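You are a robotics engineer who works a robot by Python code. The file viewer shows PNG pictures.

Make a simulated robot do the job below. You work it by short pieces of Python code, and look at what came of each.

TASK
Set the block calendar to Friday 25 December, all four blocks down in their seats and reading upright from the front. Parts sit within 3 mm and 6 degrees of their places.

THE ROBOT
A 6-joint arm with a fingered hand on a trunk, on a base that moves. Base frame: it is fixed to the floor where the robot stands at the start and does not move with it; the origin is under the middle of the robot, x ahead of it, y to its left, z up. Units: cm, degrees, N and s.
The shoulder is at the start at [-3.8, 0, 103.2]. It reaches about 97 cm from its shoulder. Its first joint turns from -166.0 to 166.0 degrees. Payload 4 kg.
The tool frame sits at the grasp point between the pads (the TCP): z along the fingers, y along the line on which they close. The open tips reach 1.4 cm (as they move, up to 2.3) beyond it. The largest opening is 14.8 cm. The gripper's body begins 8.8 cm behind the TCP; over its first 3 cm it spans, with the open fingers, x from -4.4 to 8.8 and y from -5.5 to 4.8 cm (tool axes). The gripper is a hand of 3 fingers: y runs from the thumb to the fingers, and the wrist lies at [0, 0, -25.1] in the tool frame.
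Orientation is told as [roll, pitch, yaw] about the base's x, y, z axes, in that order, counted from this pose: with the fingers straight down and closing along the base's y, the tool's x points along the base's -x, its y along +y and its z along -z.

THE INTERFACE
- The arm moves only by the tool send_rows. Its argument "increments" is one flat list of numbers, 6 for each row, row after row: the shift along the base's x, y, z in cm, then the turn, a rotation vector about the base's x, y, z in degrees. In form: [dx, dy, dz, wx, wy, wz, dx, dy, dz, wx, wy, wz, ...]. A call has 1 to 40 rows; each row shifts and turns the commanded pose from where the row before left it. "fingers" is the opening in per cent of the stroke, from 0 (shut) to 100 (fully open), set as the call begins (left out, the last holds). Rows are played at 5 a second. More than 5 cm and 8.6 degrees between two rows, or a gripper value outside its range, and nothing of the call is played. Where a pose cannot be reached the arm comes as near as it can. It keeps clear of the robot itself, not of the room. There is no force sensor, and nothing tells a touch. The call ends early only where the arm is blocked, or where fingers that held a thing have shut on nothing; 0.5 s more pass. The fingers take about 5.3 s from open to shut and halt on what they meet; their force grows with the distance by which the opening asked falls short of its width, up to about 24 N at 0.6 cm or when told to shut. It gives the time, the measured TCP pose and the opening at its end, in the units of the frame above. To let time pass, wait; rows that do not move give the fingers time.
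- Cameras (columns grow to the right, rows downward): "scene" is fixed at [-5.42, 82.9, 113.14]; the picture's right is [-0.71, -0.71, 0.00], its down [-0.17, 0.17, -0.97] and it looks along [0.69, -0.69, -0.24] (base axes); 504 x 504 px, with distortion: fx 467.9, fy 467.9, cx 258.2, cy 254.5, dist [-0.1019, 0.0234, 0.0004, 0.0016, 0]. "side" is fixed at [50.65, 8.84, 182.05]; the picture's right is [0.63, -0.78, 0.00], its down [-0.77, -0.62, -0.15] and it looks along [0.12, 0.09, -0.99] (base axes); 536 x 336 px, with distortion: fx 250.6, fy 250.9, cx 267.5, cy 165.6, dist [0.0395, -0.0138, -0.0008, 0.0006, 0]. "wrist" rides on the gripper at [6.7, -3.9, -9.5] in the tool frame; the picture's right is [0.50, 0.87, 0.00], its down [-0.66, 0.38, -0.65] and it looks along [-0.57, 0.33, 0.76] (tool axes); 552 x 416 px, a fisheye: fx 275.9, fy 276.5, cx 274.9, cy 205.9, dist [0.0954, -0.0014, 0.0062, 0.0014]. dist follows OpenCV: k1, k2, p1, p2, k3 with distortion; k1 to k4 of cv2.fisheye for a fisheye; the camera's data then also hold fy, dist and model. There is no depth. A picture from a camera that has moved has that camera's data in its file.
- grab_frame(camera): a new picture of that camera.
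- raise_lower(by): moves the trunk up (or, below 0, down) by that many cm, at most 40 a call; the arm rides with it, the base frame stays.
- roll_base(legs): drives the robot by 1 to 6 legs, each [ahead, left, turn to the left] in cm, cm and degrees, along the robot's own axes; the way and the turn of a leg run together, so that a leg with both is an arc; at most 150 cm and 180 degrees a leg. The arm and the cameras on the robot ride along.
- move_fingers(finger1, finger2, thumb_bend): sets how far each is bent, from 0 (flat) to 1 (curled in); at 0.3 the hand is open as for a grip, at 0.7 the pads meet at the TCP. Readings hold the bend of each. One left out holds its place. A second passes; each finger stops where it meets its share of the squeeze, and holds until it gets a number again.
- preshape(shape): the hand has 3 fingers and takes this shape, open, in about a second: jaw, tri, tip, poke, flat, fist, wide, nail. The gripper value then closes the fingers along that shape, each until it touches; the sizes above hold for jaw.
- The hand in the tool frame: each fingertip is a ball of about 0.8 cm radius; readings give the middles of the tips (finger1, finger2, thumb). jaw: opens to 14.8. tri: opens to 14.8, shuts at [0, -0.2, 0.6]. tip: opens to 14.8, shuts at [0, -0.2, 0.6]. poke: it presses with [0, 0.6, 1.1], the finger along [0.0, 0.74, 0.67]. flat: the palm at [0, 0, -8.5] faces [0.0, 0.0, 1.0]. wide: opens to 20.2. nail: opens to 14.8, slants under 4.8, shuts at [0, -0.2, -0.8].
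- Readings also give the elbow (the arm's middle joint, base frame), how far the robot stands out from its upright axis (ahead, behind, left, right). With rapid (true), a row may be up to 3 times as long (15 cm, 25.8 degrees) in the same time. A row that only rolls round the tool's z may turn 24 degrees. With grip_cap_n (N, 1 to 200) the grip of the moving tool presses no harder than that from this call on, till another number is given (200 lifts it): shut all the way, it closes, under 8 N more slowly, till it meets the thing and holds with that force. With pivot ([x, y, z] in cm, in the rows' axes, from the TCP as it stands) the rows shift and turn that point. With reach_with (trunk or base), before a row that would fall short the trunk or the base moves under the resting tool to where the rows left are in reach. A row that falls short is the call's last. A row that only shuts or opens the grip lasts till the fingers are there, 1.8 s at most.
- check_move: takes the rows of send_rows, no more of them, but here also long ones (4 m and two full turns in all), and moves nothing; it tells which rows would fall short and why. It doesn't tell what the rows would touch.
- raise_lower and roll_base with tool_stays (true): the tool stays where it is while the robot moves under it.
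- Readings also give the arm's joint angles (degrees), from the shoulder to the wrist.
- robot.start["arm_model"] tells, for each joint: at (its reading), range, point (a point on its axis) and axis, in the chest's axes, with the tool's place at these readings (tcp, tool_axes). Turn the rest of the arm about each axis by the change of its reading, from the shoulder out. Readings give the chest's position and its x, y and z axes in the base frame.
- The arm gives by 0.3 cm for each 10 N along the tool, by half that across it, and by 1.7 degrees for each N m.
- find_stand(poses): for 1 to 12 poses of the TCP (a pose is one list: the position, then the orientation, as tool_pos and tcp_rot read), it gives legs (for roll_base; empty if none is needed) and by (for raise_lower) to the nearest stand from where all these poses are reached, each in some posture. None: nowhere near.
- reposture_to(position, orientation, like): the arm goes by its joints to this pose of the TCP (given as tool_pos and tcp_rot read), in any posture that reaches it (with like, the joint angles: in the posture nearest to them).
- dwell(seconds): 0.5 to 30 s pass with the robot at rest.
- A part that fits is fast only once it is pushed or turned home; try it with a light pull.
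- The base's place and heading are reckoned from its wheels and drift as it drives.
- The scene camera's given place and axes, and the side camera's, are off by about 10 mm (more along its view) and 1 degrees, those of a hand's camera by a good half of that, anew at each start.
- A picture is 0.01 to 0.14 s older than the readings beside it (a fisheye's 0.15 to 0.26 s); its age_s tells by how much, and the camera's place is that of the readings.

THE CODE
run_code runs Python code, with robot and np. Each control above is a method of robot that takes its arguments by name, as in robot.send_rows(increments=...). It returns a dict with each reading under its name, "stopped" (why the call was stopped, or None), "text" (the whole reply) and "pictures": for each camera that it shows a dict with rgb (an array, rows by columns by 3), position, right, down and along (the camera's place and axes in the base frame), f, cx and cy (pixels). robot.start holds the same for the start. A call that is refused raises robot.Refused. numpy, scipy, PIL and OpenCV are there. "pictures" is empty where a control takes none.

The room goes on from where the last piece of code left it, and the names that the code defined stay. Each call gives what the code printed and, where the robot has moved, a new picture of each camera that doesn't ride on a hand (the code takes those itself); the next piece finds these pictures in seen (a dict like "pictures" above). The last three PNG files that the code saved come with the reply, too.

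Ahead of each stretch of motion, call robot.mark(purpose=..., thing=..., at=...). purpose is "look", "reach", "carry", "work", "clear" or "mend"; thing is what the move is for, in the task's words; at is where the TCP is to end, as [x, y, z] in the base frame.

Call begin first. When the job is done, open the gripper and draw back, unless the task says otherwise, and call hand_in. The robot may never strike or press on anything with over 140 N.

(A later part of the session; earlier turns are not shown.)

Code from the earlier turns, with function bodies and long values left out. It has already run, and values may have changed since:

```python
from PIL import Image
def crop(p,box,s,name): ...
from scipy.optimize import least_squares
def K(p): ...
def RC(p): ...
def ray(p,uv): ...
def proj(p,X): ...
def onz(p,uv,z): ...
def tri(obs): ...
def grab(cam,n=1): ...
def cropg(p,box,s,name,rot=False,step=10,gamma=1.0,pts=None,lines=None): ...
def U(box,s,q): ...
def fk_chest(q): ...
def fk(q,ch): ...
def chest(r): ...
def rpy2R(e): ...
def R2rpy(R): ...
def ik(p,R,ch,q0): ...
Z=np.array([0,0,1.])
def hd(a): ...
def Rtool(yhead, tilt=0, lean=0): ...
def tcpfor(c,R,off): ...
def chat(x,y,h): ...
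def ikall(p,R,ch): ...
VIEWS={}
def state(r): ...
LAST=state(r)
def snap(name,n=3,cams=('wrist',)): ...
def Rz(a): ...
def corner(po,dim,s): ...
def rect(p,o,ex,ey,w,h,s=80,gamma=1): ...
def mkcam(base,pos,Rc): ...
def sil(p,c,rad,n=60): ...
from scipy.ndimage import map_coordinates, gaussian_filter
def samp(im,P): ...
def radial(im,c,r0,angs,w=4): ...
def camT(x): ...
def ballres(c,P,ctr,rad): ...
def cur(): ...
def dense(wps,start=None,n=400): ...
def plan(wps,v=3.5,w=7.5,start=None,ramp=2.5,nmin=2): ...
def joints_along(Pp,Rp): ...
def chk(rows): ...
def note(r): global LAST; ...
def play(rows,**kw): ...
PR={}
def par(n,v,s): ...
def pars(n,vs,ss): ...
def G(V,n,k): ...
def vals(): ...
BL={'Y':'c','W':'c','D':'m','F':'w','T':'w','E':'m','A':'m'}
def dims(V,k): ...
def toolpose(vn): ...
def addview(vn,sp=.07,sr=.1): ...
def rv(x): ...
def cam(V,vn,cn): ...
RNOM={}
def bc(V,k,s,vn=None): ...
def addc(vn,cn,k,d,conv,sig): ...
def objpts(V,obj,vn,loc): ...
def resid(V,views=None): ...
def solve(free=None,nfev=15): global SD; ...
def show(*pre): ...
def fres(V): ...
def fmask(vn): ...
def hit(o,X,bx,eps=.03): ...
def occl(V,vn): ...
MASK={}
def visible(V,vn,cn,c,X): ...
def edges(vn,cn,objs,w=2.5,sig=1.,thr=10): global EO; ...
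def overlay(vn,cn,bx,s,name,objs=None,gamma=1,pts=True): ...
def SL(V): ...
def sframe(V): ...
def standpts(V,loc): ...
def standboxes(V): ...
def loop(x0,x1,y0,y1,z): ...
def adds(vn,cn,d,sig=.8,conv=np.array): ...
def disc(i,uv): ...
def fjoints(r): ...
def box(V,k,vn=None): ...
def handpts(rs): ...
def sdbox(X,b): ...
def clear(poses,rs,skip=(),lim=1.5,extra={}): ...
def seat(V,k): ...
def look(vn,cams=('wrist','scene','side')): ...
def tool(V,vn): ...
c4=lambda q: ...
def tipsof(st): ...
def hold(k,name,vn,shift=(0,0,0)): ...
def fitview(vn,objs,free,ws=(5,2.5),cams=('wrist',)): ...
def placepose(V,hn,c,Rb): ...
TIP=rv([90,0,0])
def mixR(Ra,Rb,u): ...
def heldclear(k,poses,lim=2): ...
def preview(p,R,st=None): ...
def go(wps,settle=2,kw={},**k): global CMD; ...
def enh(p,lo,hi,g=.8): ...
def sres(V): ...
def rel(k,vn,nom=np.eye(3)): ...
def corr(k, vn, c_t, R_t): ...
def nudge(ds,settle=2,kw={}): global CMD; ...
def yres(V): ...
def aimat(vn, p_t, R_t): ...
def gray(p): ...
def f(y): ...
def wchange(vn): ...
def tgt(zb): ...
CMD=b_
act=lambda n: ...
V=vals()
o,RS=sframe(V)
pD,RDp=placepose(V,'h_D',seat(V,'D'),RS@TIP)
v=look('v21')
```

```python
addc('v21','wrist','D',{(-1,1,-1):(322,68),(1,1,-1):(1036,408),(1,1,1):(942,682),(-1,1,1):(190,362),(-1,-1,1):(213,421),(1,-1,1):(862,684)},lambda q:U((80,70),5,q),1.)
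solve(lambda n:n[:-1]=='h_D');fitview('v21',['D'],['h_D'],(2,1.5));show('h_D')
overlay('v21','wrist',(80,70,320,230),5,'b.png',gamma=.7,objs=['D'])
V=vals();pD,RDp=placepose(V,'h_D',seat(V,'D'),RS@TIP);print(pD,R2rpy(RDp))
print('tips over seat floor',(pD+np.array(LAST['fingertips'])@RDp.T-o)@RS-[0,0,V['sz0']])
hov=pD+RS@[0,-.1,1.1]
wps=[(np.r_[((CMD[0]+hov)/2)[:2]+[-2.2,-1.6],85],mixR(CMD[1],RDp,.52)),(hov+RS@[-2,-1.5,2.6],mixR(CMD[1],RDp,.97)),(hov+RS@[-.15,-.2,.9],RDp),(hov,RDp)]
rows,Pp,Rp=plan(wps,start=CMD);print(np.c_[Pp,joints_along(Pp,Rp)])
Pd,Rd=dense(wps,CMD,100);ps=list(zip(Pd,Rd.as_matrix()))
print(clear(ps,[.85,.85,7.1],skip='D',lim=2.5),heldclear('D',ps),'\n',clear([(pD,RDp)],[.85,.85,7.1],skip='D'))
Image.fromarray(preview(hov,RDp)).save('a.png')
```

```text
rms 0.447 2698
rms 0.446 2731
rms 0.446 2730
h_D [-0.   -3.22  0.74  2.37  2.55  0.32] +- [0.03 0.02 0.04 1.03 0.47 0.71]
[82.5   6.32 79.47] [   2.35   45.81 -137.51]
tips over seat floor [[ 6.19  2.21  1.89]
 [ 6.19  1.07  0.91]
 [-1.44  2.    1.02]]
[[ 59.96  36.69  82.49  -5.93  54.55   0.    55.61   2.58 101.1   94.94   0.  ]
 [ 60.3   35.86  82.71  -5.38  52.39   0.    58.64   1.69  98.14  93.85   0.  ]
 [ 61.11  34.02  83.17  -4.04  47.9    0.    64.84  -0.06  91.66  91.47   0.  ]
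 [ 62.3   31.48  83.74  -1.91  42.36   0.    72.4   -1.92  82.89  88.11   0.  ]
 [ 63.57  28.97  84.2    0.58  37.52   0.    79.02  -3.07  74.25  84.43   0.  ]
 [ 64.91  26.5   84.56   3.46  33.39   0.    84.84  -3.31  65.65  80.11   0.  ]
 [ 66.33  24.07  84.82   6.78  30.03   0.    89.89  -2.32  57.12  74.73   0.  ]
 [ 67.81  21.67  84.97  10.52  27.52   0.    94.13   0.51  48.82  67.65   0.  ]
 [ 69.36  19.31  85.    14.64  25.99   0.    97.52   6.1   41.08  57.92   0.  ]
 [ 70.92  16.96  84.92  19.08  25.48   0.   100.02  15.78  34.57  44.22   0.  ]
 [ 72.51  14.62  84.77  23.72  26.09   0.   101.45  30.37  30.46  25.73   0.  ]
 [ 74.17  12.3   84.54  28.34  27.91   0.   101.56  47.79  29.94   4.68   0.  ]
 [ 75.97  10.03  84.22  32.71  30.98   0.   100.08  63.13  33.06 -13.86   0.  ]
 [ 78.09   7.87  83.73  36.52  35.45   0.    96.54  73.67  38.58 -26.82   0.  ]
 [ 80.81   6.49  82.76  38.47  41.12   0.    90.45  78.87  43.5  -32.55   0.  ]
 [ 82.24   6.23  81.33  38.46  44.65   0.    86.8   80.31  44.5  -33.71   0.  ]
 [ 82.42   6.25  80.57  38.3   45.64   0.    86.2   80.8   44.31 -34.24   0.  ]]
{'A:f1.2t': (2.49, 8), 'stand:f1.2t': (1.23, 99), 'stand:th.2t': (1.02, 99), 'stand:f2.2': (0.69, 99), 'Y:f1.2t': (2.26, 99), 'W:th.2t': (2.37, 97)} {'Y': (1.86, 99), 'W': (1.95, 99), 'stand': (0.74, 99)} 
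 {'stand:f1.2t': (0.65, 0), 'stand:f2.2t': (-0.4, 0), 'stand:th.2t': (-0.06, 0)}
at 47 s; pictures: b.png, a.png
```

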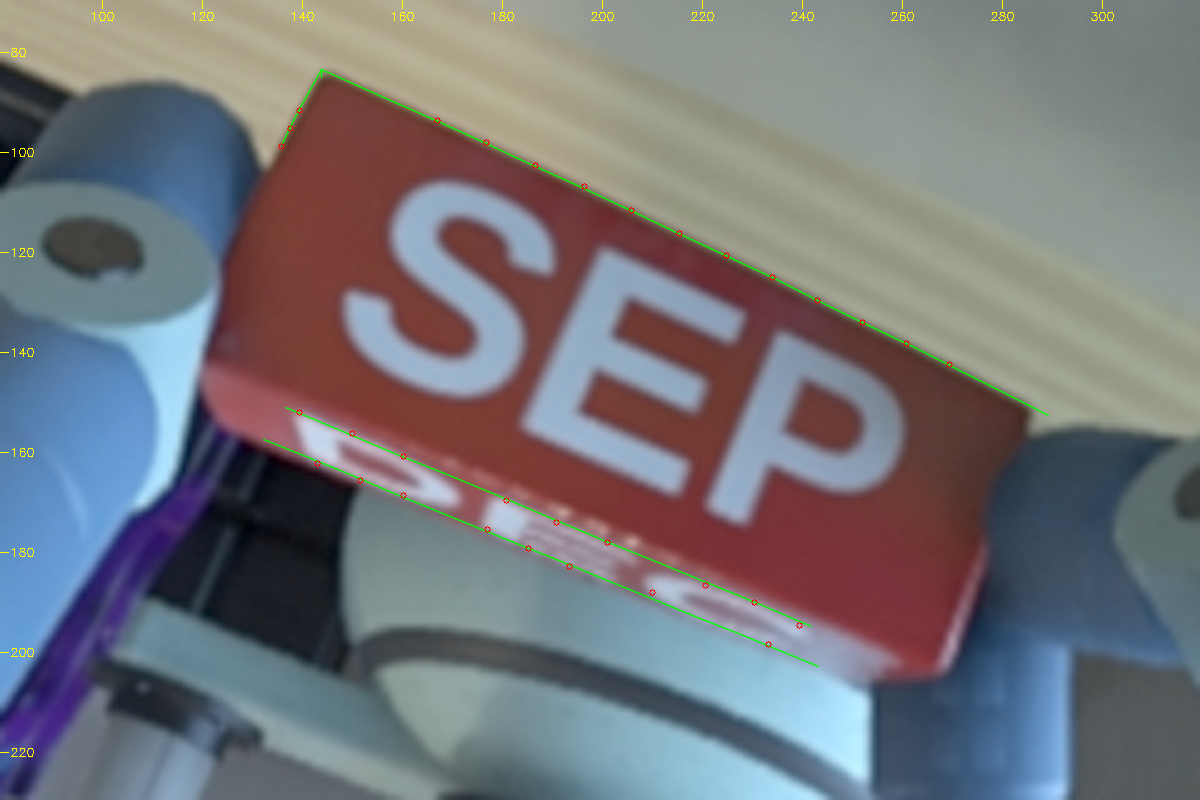

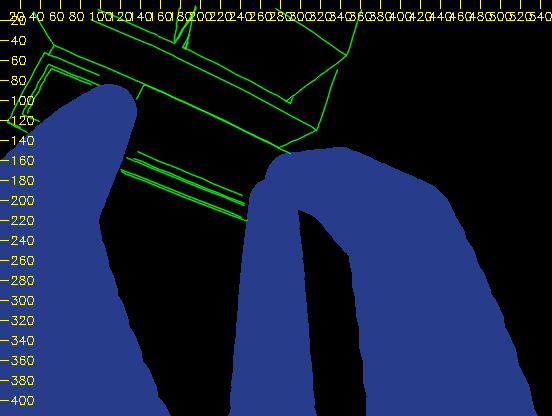

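```python
robot.mark(purpose='carry',thing='month bar with DEC',at=list(pD))
go(wps,settle=3,v=3,w=6.5)
v=look('v22');v['wrist']['rgb']=grab('wrist',8)['rgb']
overlay('v22','wrist',(0,0,400,260),3,'c.png',gamma=.6);cropg(v['wrist'],(90,30,340,240),5,'b.png',gamma=.55);overlay('v22','scene',(165,245,240,315),12,'a.png',gamma=.7);
```

```text
{'stopped': None, 't': 50.8, 'tool_pos': [82.5, 6.18, 80.68], 'tcp_rot': [2.2, 46.0, -137.4], 'finger_gap': 6.16, 'bend': [0.7, 0.7, 0.46], 'fingertips': [[0.77, 0.41, 0.64], [-0.73, 0.41, 0.51], [0.03, -7.24, 0.82]], 'joint angles': [38.4, 45.5, 0.0, 86.3, 80.8, 44.7, -34.3], 'robot x, y, heading': [18.12, 16.12, 18.2], 'chest position': [11.66, 13.81, 103.78]}
aim [82.42  6.25 80.57] [   2.35   45.81 -137.51]
v22 [82.51  6.12 80.75] [   2.16   45.99 -137.45]
at 51 s; pictures: scene, side, c.png, b.png, a.png
```

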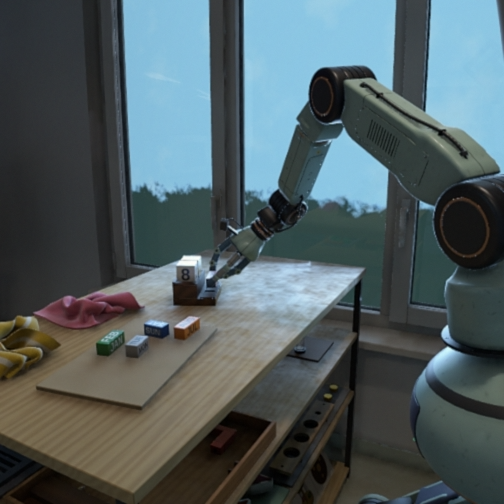

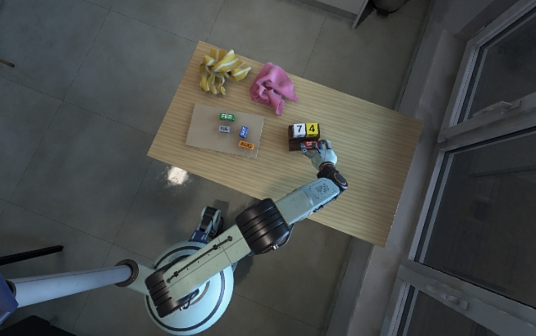

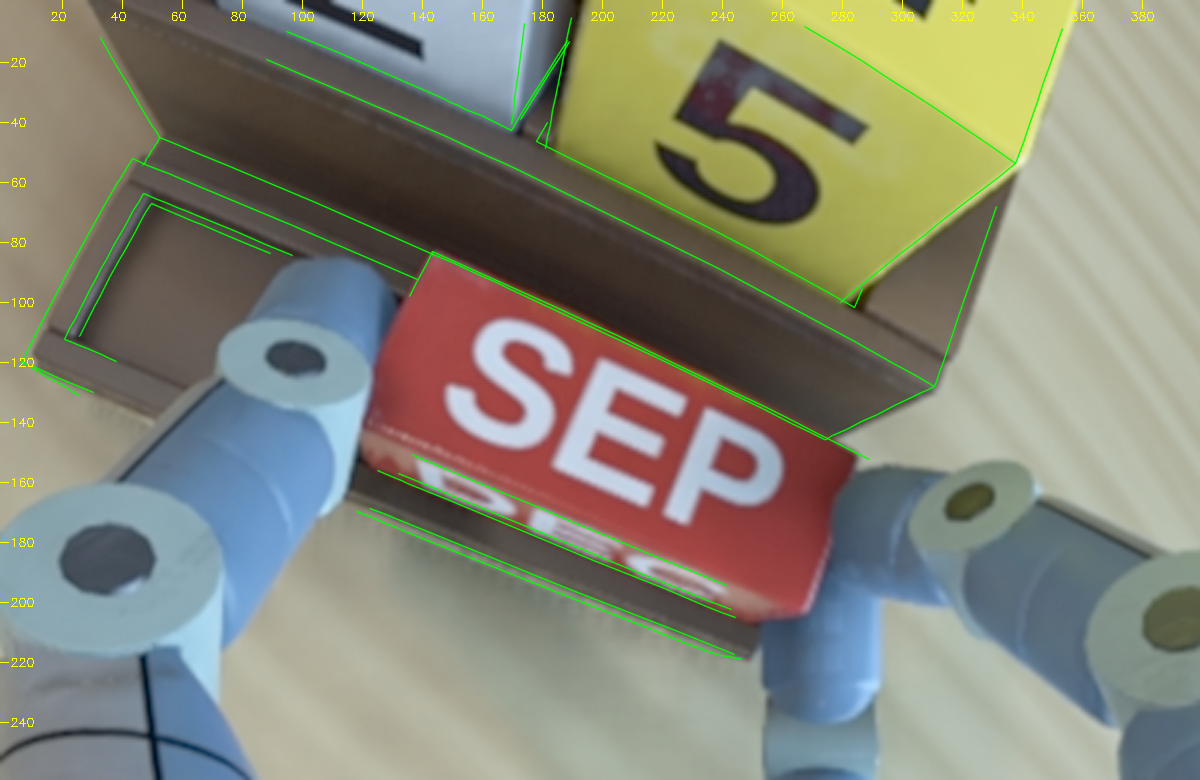

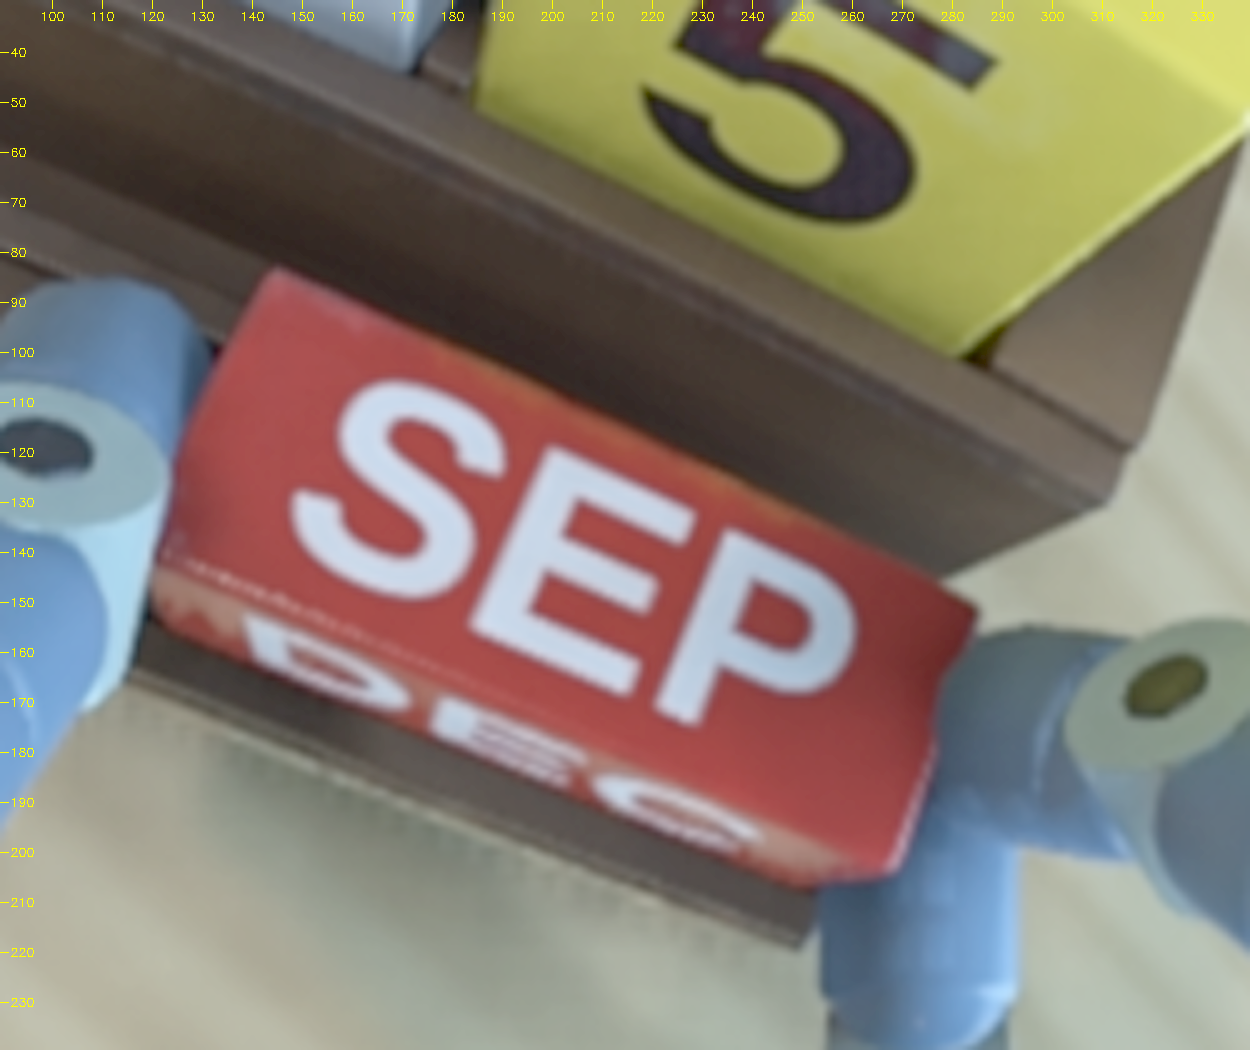

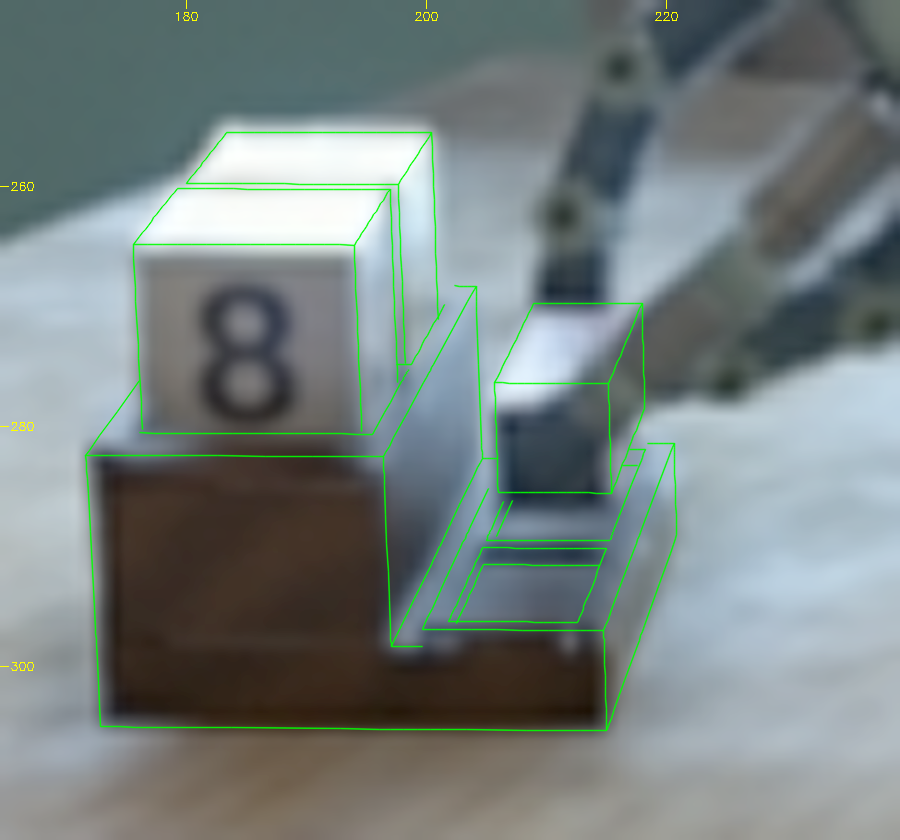

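```python
e=enh(v['wrist'],3,140,.7)
cropg(e,(0,0,150,175),6,'a.png');cropg(e,(215,110,325,230),9,'b.png');cropg(e,(100,70,200,185),9,'c.png');
```

```text
at 51 s; pictures: a.png, b.png, c.png
```

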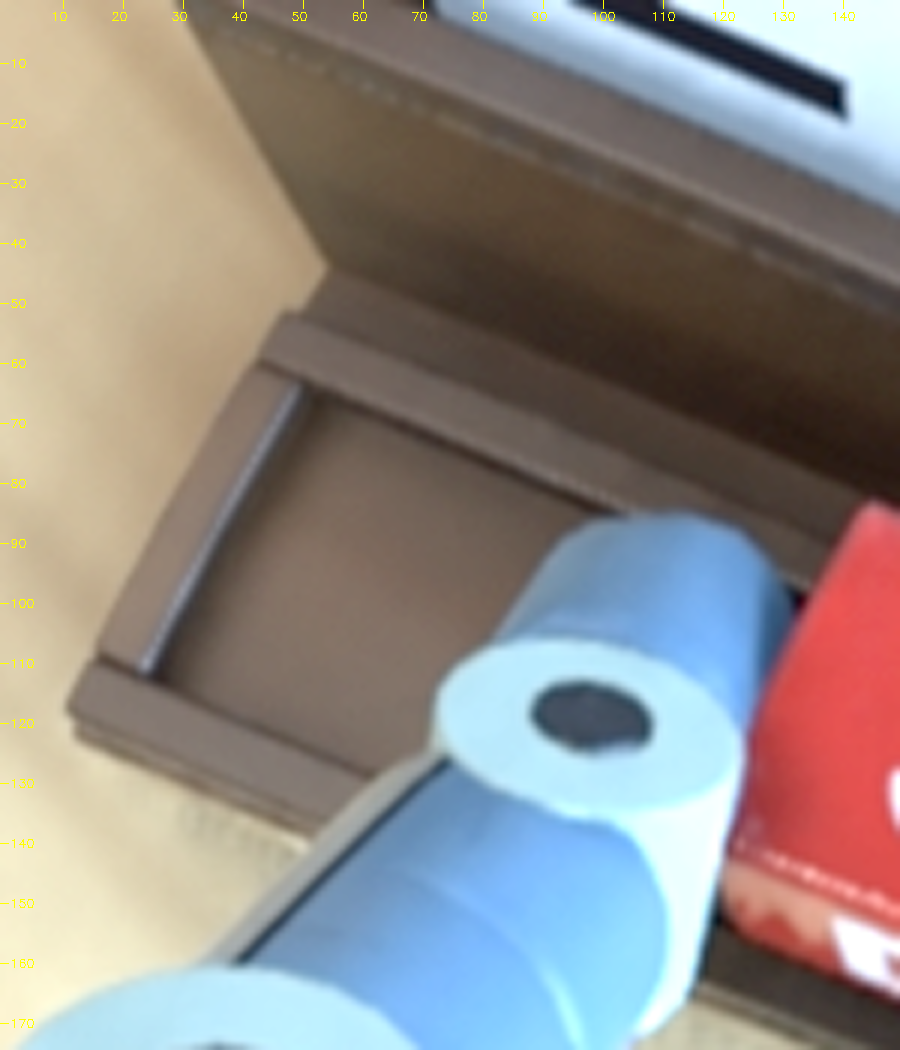

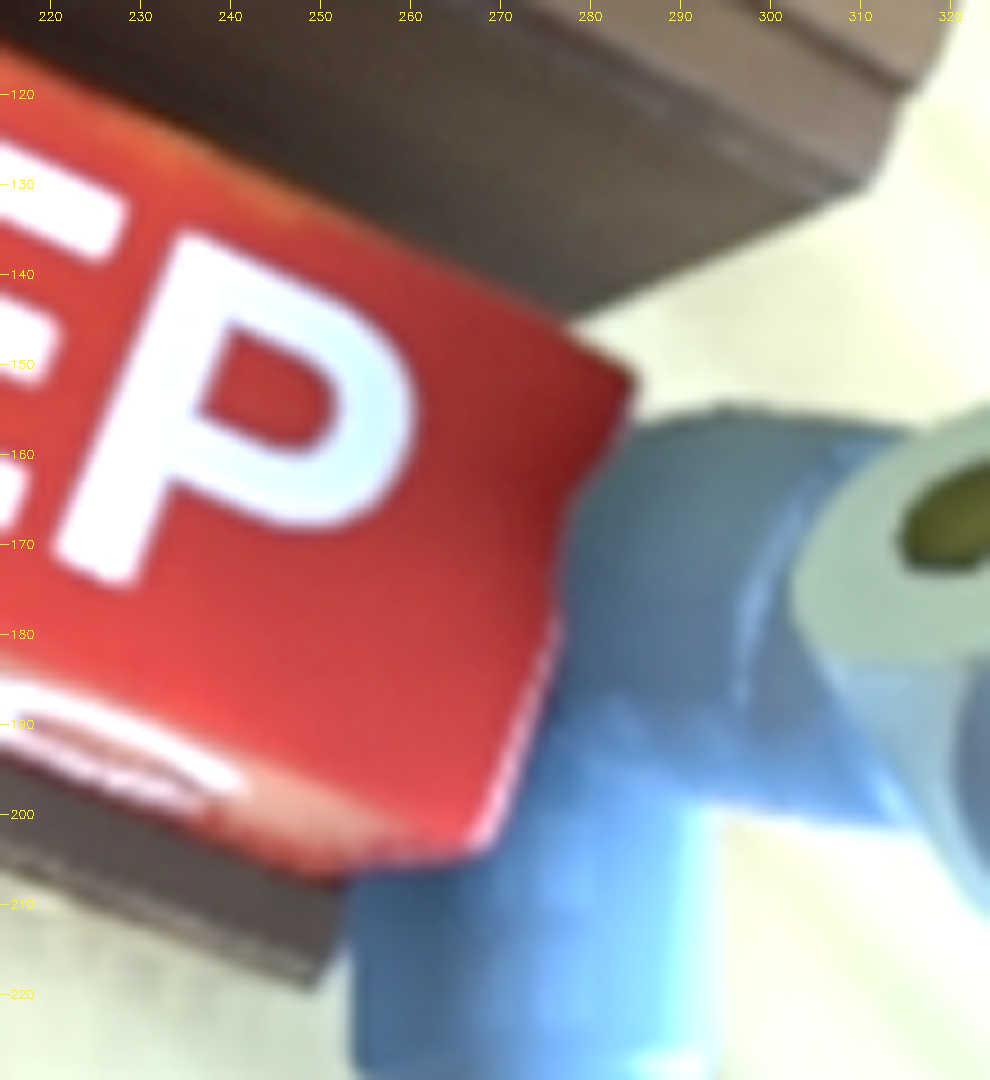

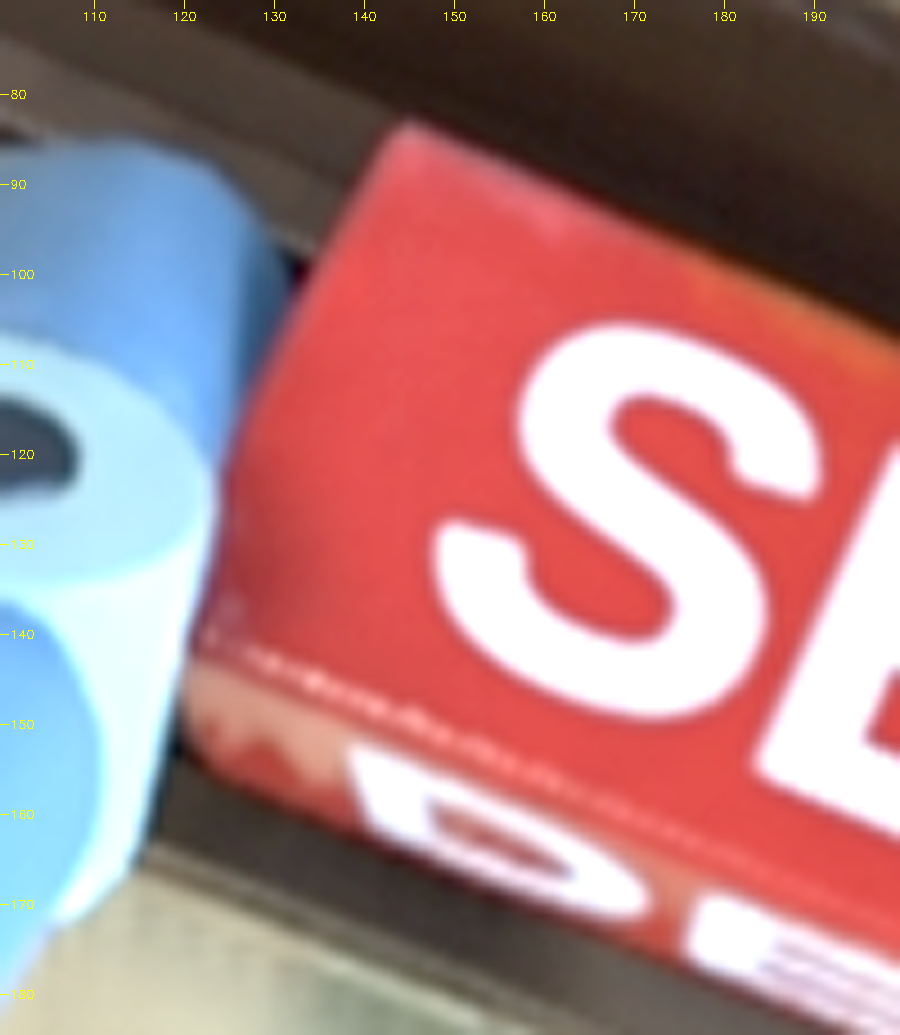

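```python
def silfit(vn,k,segs,name,r=.1,freeL=False,w=2.0):
    # segs: list of (corner a, corner b, t0, t1): outline stretches of the held block
    V=vals();cT=camT(G(V,'wc',6));im=VIEWS[vn]['wrist']['rgb'];x0=G(V,name,6);d0=dims(V,k);x=np.r_[x0,0]
    for ww in(w+2.5,w,1.2):
        obs=[]
        for a,b,t0,t1 in segs:
            a=np.array(a,float);b=np.array(b,float);t=np.linspace(t0,t1,max(2,int((t1-t0)*np.linalg.norm((b-a)*d0/2)*5)))
            F=lambda t:proj(cT,x[:3]+((a+np.outer(t,b-a))*(d0+[x[6],0,0]-.04)/2)@(rv(x[3:6])@RNOM[name]).T)
            uv=F(t);tg=F(t+.01)-uv;tg/=np.linalg.norm(tg,axis=1,keepdims=True);nr=np.c_[-tg[:,1],tg[:,0]];oo=np.arange(-ww-.7,ww+.71,.1)
            vv=samp(im,uv[:,None]+nr[:,None]*oo[None,:,None]);vv=255*(np.clip(vv,0,255)/255)**1.5;g=np.linalg.norm(vv[:,14:]-vv[:,:-14],axis=2);q=uv+nr*oo[g.argmax(1)+7][:,None]
            obs.append((a,b,q,ray(cT,q)))
        def f(y):
            Rb=rv(y[3:6])@RNOM[name];hh=(d0+[y[6],0,0])/2-r;out=[]
            for a,b,q,dd in obs:
                A=y[:3]+Rb@(a*hh);e_=Rb@(b-a)/2;n=np.cross(dd,e_);n/=np.linalg.norm(n,axis=1,keepdims=True);n*=np.sign(n@(A-y[:3]))[:,None]
                out.append((n@(cT['position']-A)-r)/.025)
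            return np.r_[np.concatenate(out),y[3:6]/5,y[6]/(.15 if freeL else .001)]
        s=least_squares(f,x,loss='soft_l1');x=s.x
    print(name,x,'+-',np.sqrt(np.diag(np.linalg.inv(s.jac.T@s.jac))),'rms',np.std(s.fun).round(2))
    return x,np.vstack([o_[2] for o_ in obs])
segD=[((-1,1,-1),(1,1,-1),.04,.96),((-1,1,-1),(-1,1,1),.06,.35),((1,1,-1),(1,1,1),.6,.92),((1,1,-1),(1,1,1),.05,.1),((-1,-1,1),(1,-1,1),.04,.96),((1,1,1),(1,-1,1),.15,.75),((-1,1,1),(-1,-1,1),.55,.85)]
x1,q=silfit('v22','D',segD,'h_D',freeL=True);x2,q=silfit('v22','D',segD,'h_D')
def fitstand(vn,pts):
    V=vals();o,RS=sframe(V);X=o+np.array([a for a,b in pts])@RS.T;uv=np.array([b for a,b in pts])
    def f(n):
        V.update({f'n_{vn}{i}':n[i] for i in range(6)});return np.r_[((proj(cam(V,vn,'wrist'),X)-uv)/.7).ravel(),n[:3]/.15,n[3:]/.15]
    s=least_squares(f,np.zeros(6)+1e-3,loss='soft_l1');print(vn,s.x,s.fun[:-6].reshape(-1,2).T*.7)
    for i in range(6): PR[f'n_{vn}{i}'][0]=s.x[i]
A_=lambda q:U((0,0),6,q);B_=lambda q:U((215,110),9,q);C_=lambda q:U((90,30),5,q)
fitstand('v22',[((-6.2,3.57,2.03),A_((280,307))),((-6.2,.07,2.03),A_((60,715))),((-5.72,.54,2.03),A_((155,682))),((-5.72,3.1,2.03),A_((312,380))),((-6.2,4.17,1.7),A_((330,263))),((6.2,.07,2.03),B_((322,980))),((-.15,4.62,5.45),C_((416,68))),((.28,4.62,5.45),C_((465,90))),((4.79,4.62,5.5),C_((990,362))),((6.2,4.62,5.5),C_((1140,446)))])
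for x_ in(x1,x2):
    for i in range(6): PR[f'h_D{i}'][0]=x_[i]
    rel('D','v22',TIP)
V=vals();c=cam(V,'v22','wrist');print(RS.T@(c['position']-o))
MASK['v22']=np.zeros((416,552),np.uint8);overlay('v22','wrist',(0,20,330,230),4,'c.png',gamma=.6);cropg(v['wrist'],(100,70,300,220),6,'b.png',pts=q,gamma=.6);
```

```text
h_D [ 0.13 -3.27  0.54  2.95  1.93  0.51 -0.17] +- [0.05 0.01 0.08 0.69 0.87 0.47 0.06] rms 0.94
h_D [ 0.01 -3.26  0.74  2.16 -0.13  0.02 -0.  ] +- [0.02 0.01 0.03 0.68 0.44 0.45 0.  ] rms 0.95
v22 [-0.1   0.02 -0.07  0.04  0.11  0.05] [[-0.15  0.05 -2.54 -2.12  0.18  1.44  0.11  0.79  0.24 -1.43]
 [ 0.38 -0.83 -1.14  0.09  0.84 -0.87  0.1   0.68  0.2  -0.12]]
D from seat [ 0.01 -0.24  1.46] turn [-0.49  0.77  0.54]
D from seat [ 0.02 -0.18  1.23] turn [-2.56 -0.11  0.27]
[ 1.92 -0.9  15.15]
at 51 s; pictures: c.png, b.png
```

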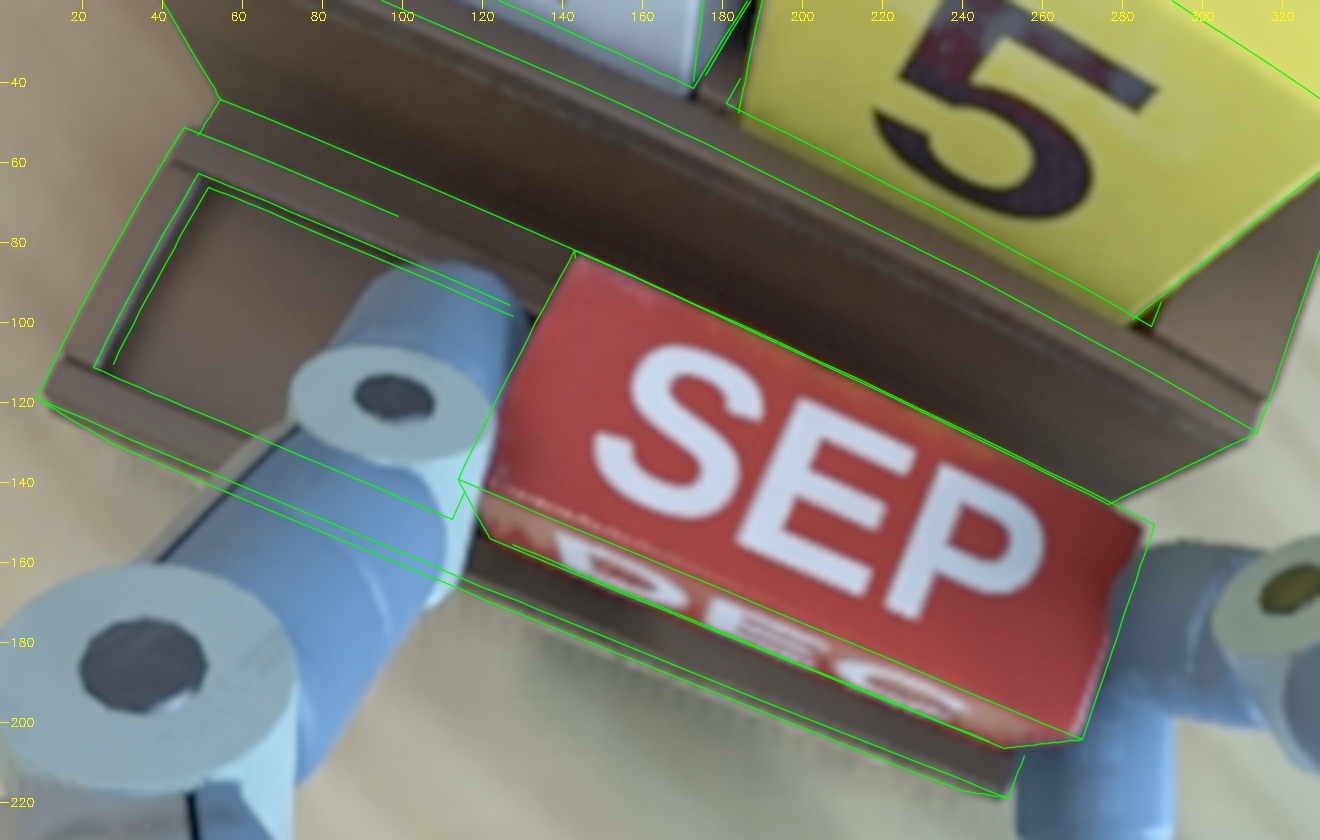

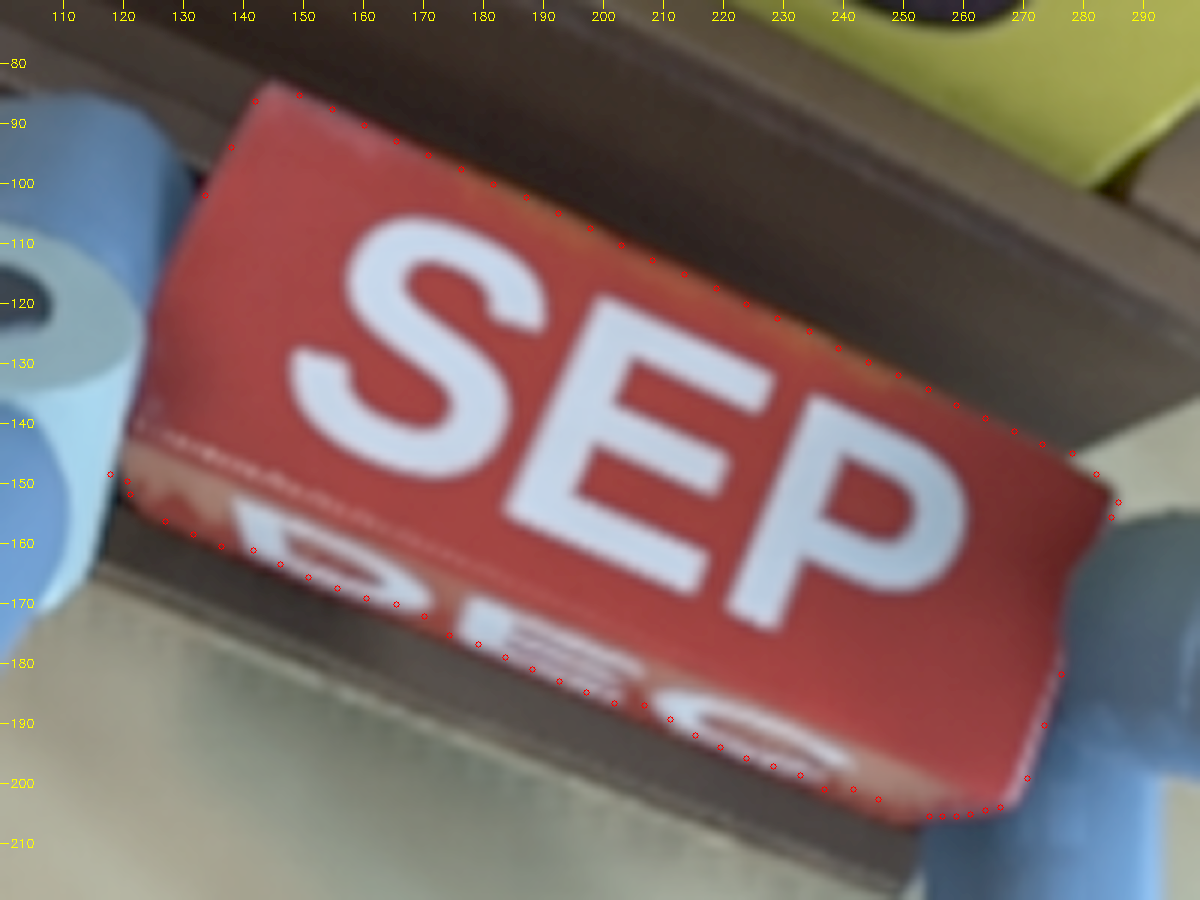

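```python
xm=(x1*.25+x2*.75);xm[4]=1.2
for i in range(6): PR[f'h_D{i}'][0]=xm[i]
rel('D','v22',TIP);V=vals()
go([corr('D','v22',seat(V,'D')+RS@[0,.02,.6],RS@TIP)],v=.5,settle=3)
v=look('v23');v['wrist']['rgb']=grab('wrist',8)['rgb']
def track(vn,ref,boxes_):
    # pose of a view against a reference view, by the picture of the stand's faces
    V=vals();o,RS=sframe(V);c0=cam(V,ref,'wrist');X=[]
    for (xa,xb),(ya,yb),(za,zb_) in boxes_:
        X.append(np.stack(np.meshgrid(np.arange(xa,xb+1e-6,.06),np.arange(ya,yb+1e-6,.06),np.arange(za,zb_+1e-6,.1)),-1).reshape(-1,3))
    X=o+np.vstack(X)@RS.T;MASK.pop(ref,0);MASK.pop(vn,0)
    u0,ok=visible(V,ref,'wrist',c0,X);ok&=visible(V,vn,'wrist',cam(V,vn,'wrist'),X)[1]
    for w_ in(ref,vn):
        for k in BL:
            if VIEWS[w_]['where'].get(k,k).startswith('h_'): b=box(V,k,w_);ok&=~hit(cam(V,w_,'wrist')['position'],X,b,-.25)
    X=X[ok];n=np.zeros(8)+1e-3
    for sg in(3,1):
        g0,g1=[gaussian_filter(np.log(VIEWS[w_]['wrist']['rgb'].astype(float).mean(2)+12),sg) for w_ in(ref,vn)]
        g0=g0-gaussian_filter(g0,4*sg);g1=g1-gaussian_filter(g1,4*sg)
        i0=map_coordinates(g0,u0[ok][:,::-1].T,order=1)
        def f(n):
            V.update({f'n_{vn}{i}':n[i] for i in range(6)});u=proj(cam(V,vn,'wrist'),X)
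            return np.r_[(map_coordinates(g1,u[:,::-1].T,order=1,mode='nearest')*(1+n[6])+n[7]-i0)/.05,n[:3]/.15,n[3:6]/.04]
        s=least_squares(f,n,loss='soft_l1');n=s.x
    print(vn,'track',n,len(X),np.std(s.fun).round(2))
    for i in range(6): PR[f'n_{vn}{i}'][0]=n[i]
FACES=[((-6.4,6.4),(-.15,3.7),(2.05,2.05)),((-6.3,6.3),(4.2,4.7),(5.54,5.54)),((4.7,6.4),(4.7,8),(5.55,5.55)),((-4.5,4.5),(4.76,4.76),(5.6,9))]
track('v23','v22',FACES);rel('D','v23',TIP)
overlay('v23','wrist',(0,0,340,240),3,'c.png',gamma=.6);cropg(enh(v['wrist'],3,140,.7),(100,70,310,240),6,'b.png');overlay('v23','scene',(165,245,240,315),12,'a.png',gamma=.7);
```

```text
D from seat [ 0.02 -0.19  1.29] turn [-1.23  0.1   0.35]
{'stopped': None, 't': 52.3, 'tool_pos': [82.47, 6.34, 79.98], 'tcp_rot': [2.2, 47.3, -137.9], 'finger_gap': 6.16, 'bend': [0.7, 0.7, 0.46], 'fingertips': [[0.77, 0.41, 0.64], [-0.73, 0.41, 0.51], [0.03, -7.24, 0.82]], 'joint angles': [38.4, 46.4, 0.0, 86.8, 84.0, 44.9, -37.1], 'robot x, y, heading': [18.12, 16.12, 18.2], 'chest position': [11.65, 13.81, 103.78]}
aim [82.54  6.39 79.88] [   2.5    47.04 -137.75]
v23 [82.57  6.27 79.99] [   2.29   47.32 -137.86]
v23 track [-0.06  0.05 -0.03  0.2   0.08  0.13 -0.   -0.  ] 8590 0.89
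D from seat [-0.04  0.03  0.58] turn [ 0.23  0.12 -0.07]
at 52 s; pictures: scene, side, c.png, b.png, a.png
```

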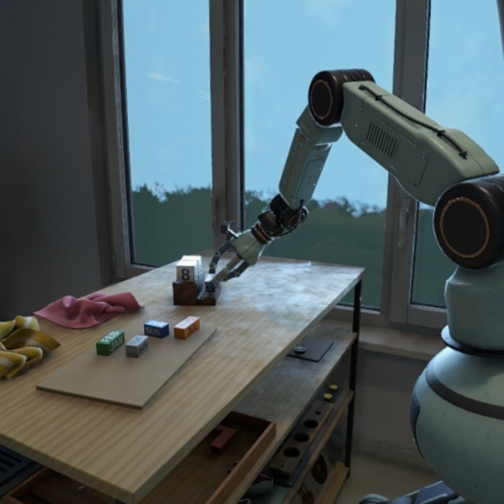

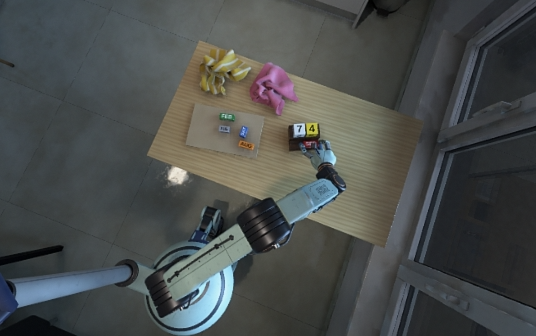

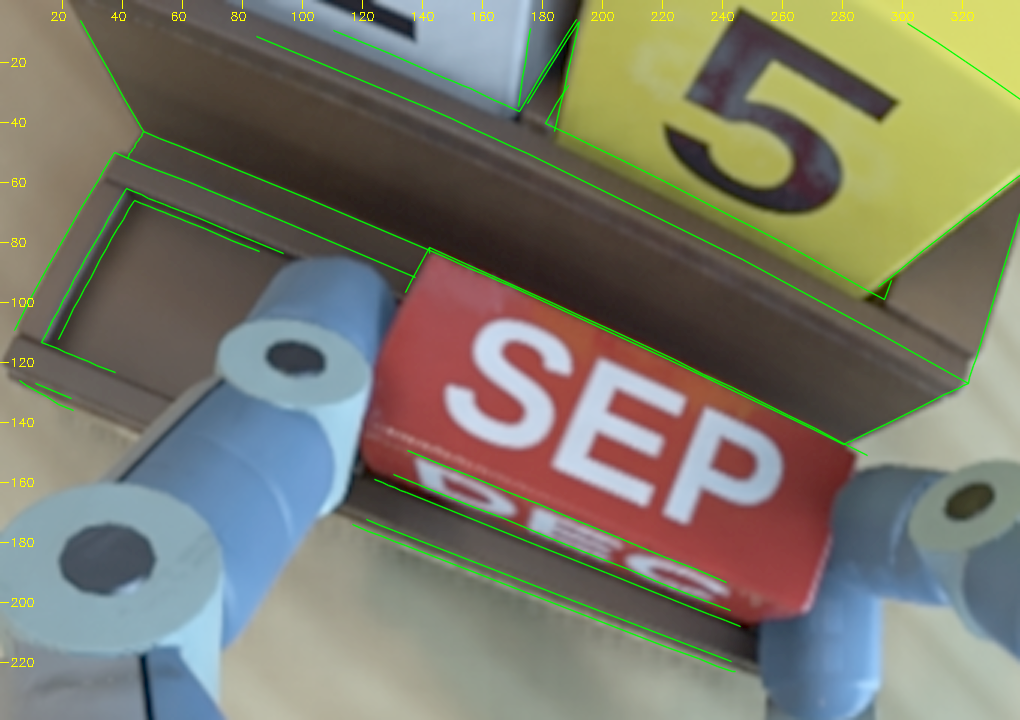

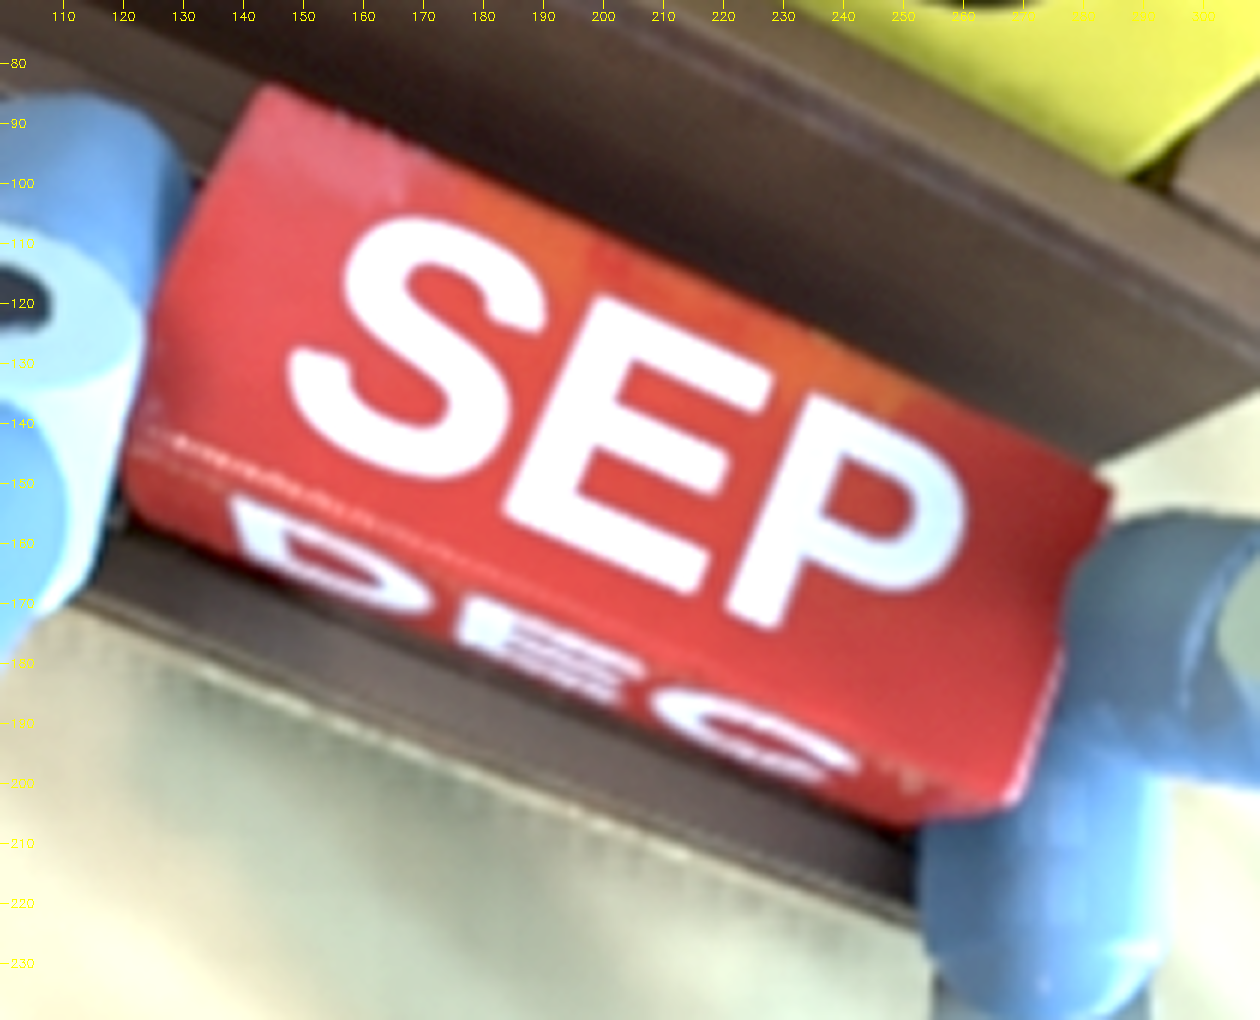

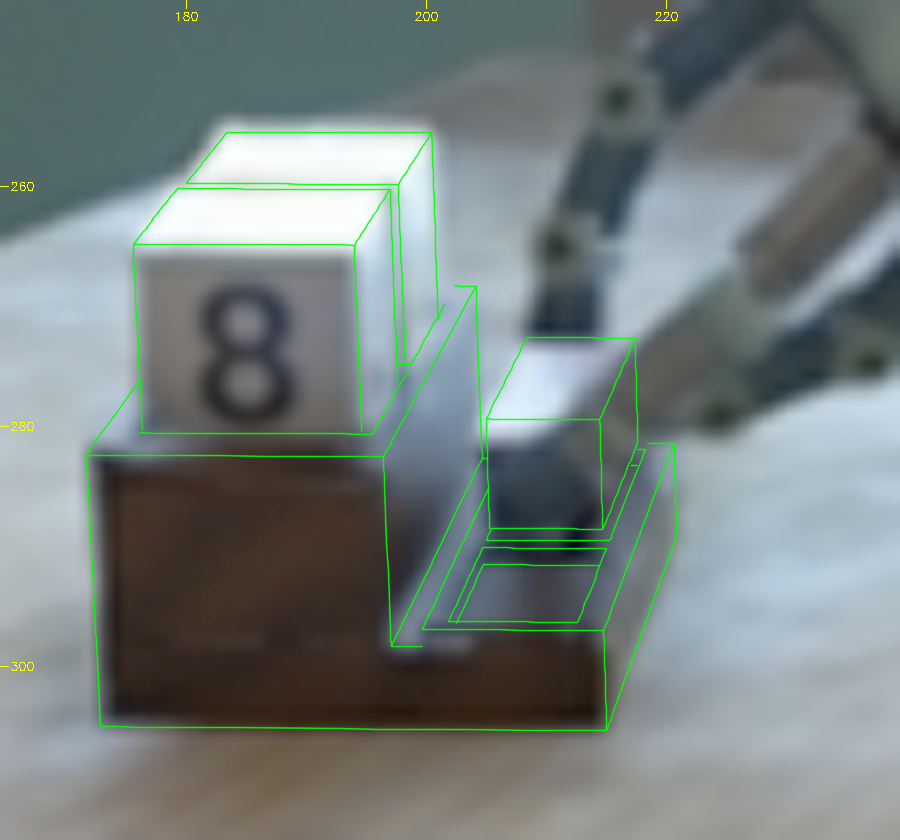

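```python
V=vals();go([corr('D','v23',seat(V,'D')+RS@[0,0,.12],RS@rv([0,-1.2,0])@TIP)],v=.25,settle=3)
v=look('v24');v['wrist']['rgb']=grab('wrist',8)['rgb']
track('v24','v22',FACES);rel('D','v24',TIP)
xa,_=silfit('v23','D',segD,'h_D');xb,_=silfit('v24','D',segD,'h_D')
overlay('v24','wrist',(0,0,340,240),3,'c.png',gamma=.6);cropg(enh(v['wrist'],3,140,.7),(100,70,310,240),6,'b.png');overlay('v24','scene',(165,245,240,315),12,'a.png',gamma=.7);
```

```text
{'stopped': None, 't': 53.8, 'tool_pos': [82.52, 6.31, 79.87], 'tcp_rot': [3.9, 47.2, -136.6], 'finger_gap': 6.2, 'bend': [0.7, 0.71, 0.46], 'fingertips': [[0.77, 0.41, 0.64], [-0.68, 0.38, 0.48], [0.03, -7.24, 0.82]], 'joint angles': [38.2, 46.4, 0.0, 87.3, 84.9, 44.2, -38.9], 'robot x, y, heading': [18.12, 16.12, 18.2], 'chest position': [11.6, 13.81, 103.78]}
aim [82.54  6.35 79.5 ] [   4.43   46.79 -136.27]
v24 [82.53  6.26 79.88] [   3.93   47.15 -136.56]
v24 track [-0.06  0.04 -0.1   0.29  0.12  0.29  0.01 -0.  ] 8209 1.19
D from seat [-0.05 -0.03  0.34] turn [ 0.11 -0.9   0.18]
h_D [-0.01 -3.27  0.74  1.66 -0.66 -0.36 -0.  ] +- [0.02 0.01 0.03 0.67 0.46 0.44 0.  ] rms 0.92
h_D [ 0.09 -3.26  0.74  1.73  1.07 -0.52 -0.  ] +- [0.02 0.01 0.03 0.65 0.42 0.45 0.  ] rms 0.86
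at 54 s; pictures: scene, side, c.png, b.png, a.png
```

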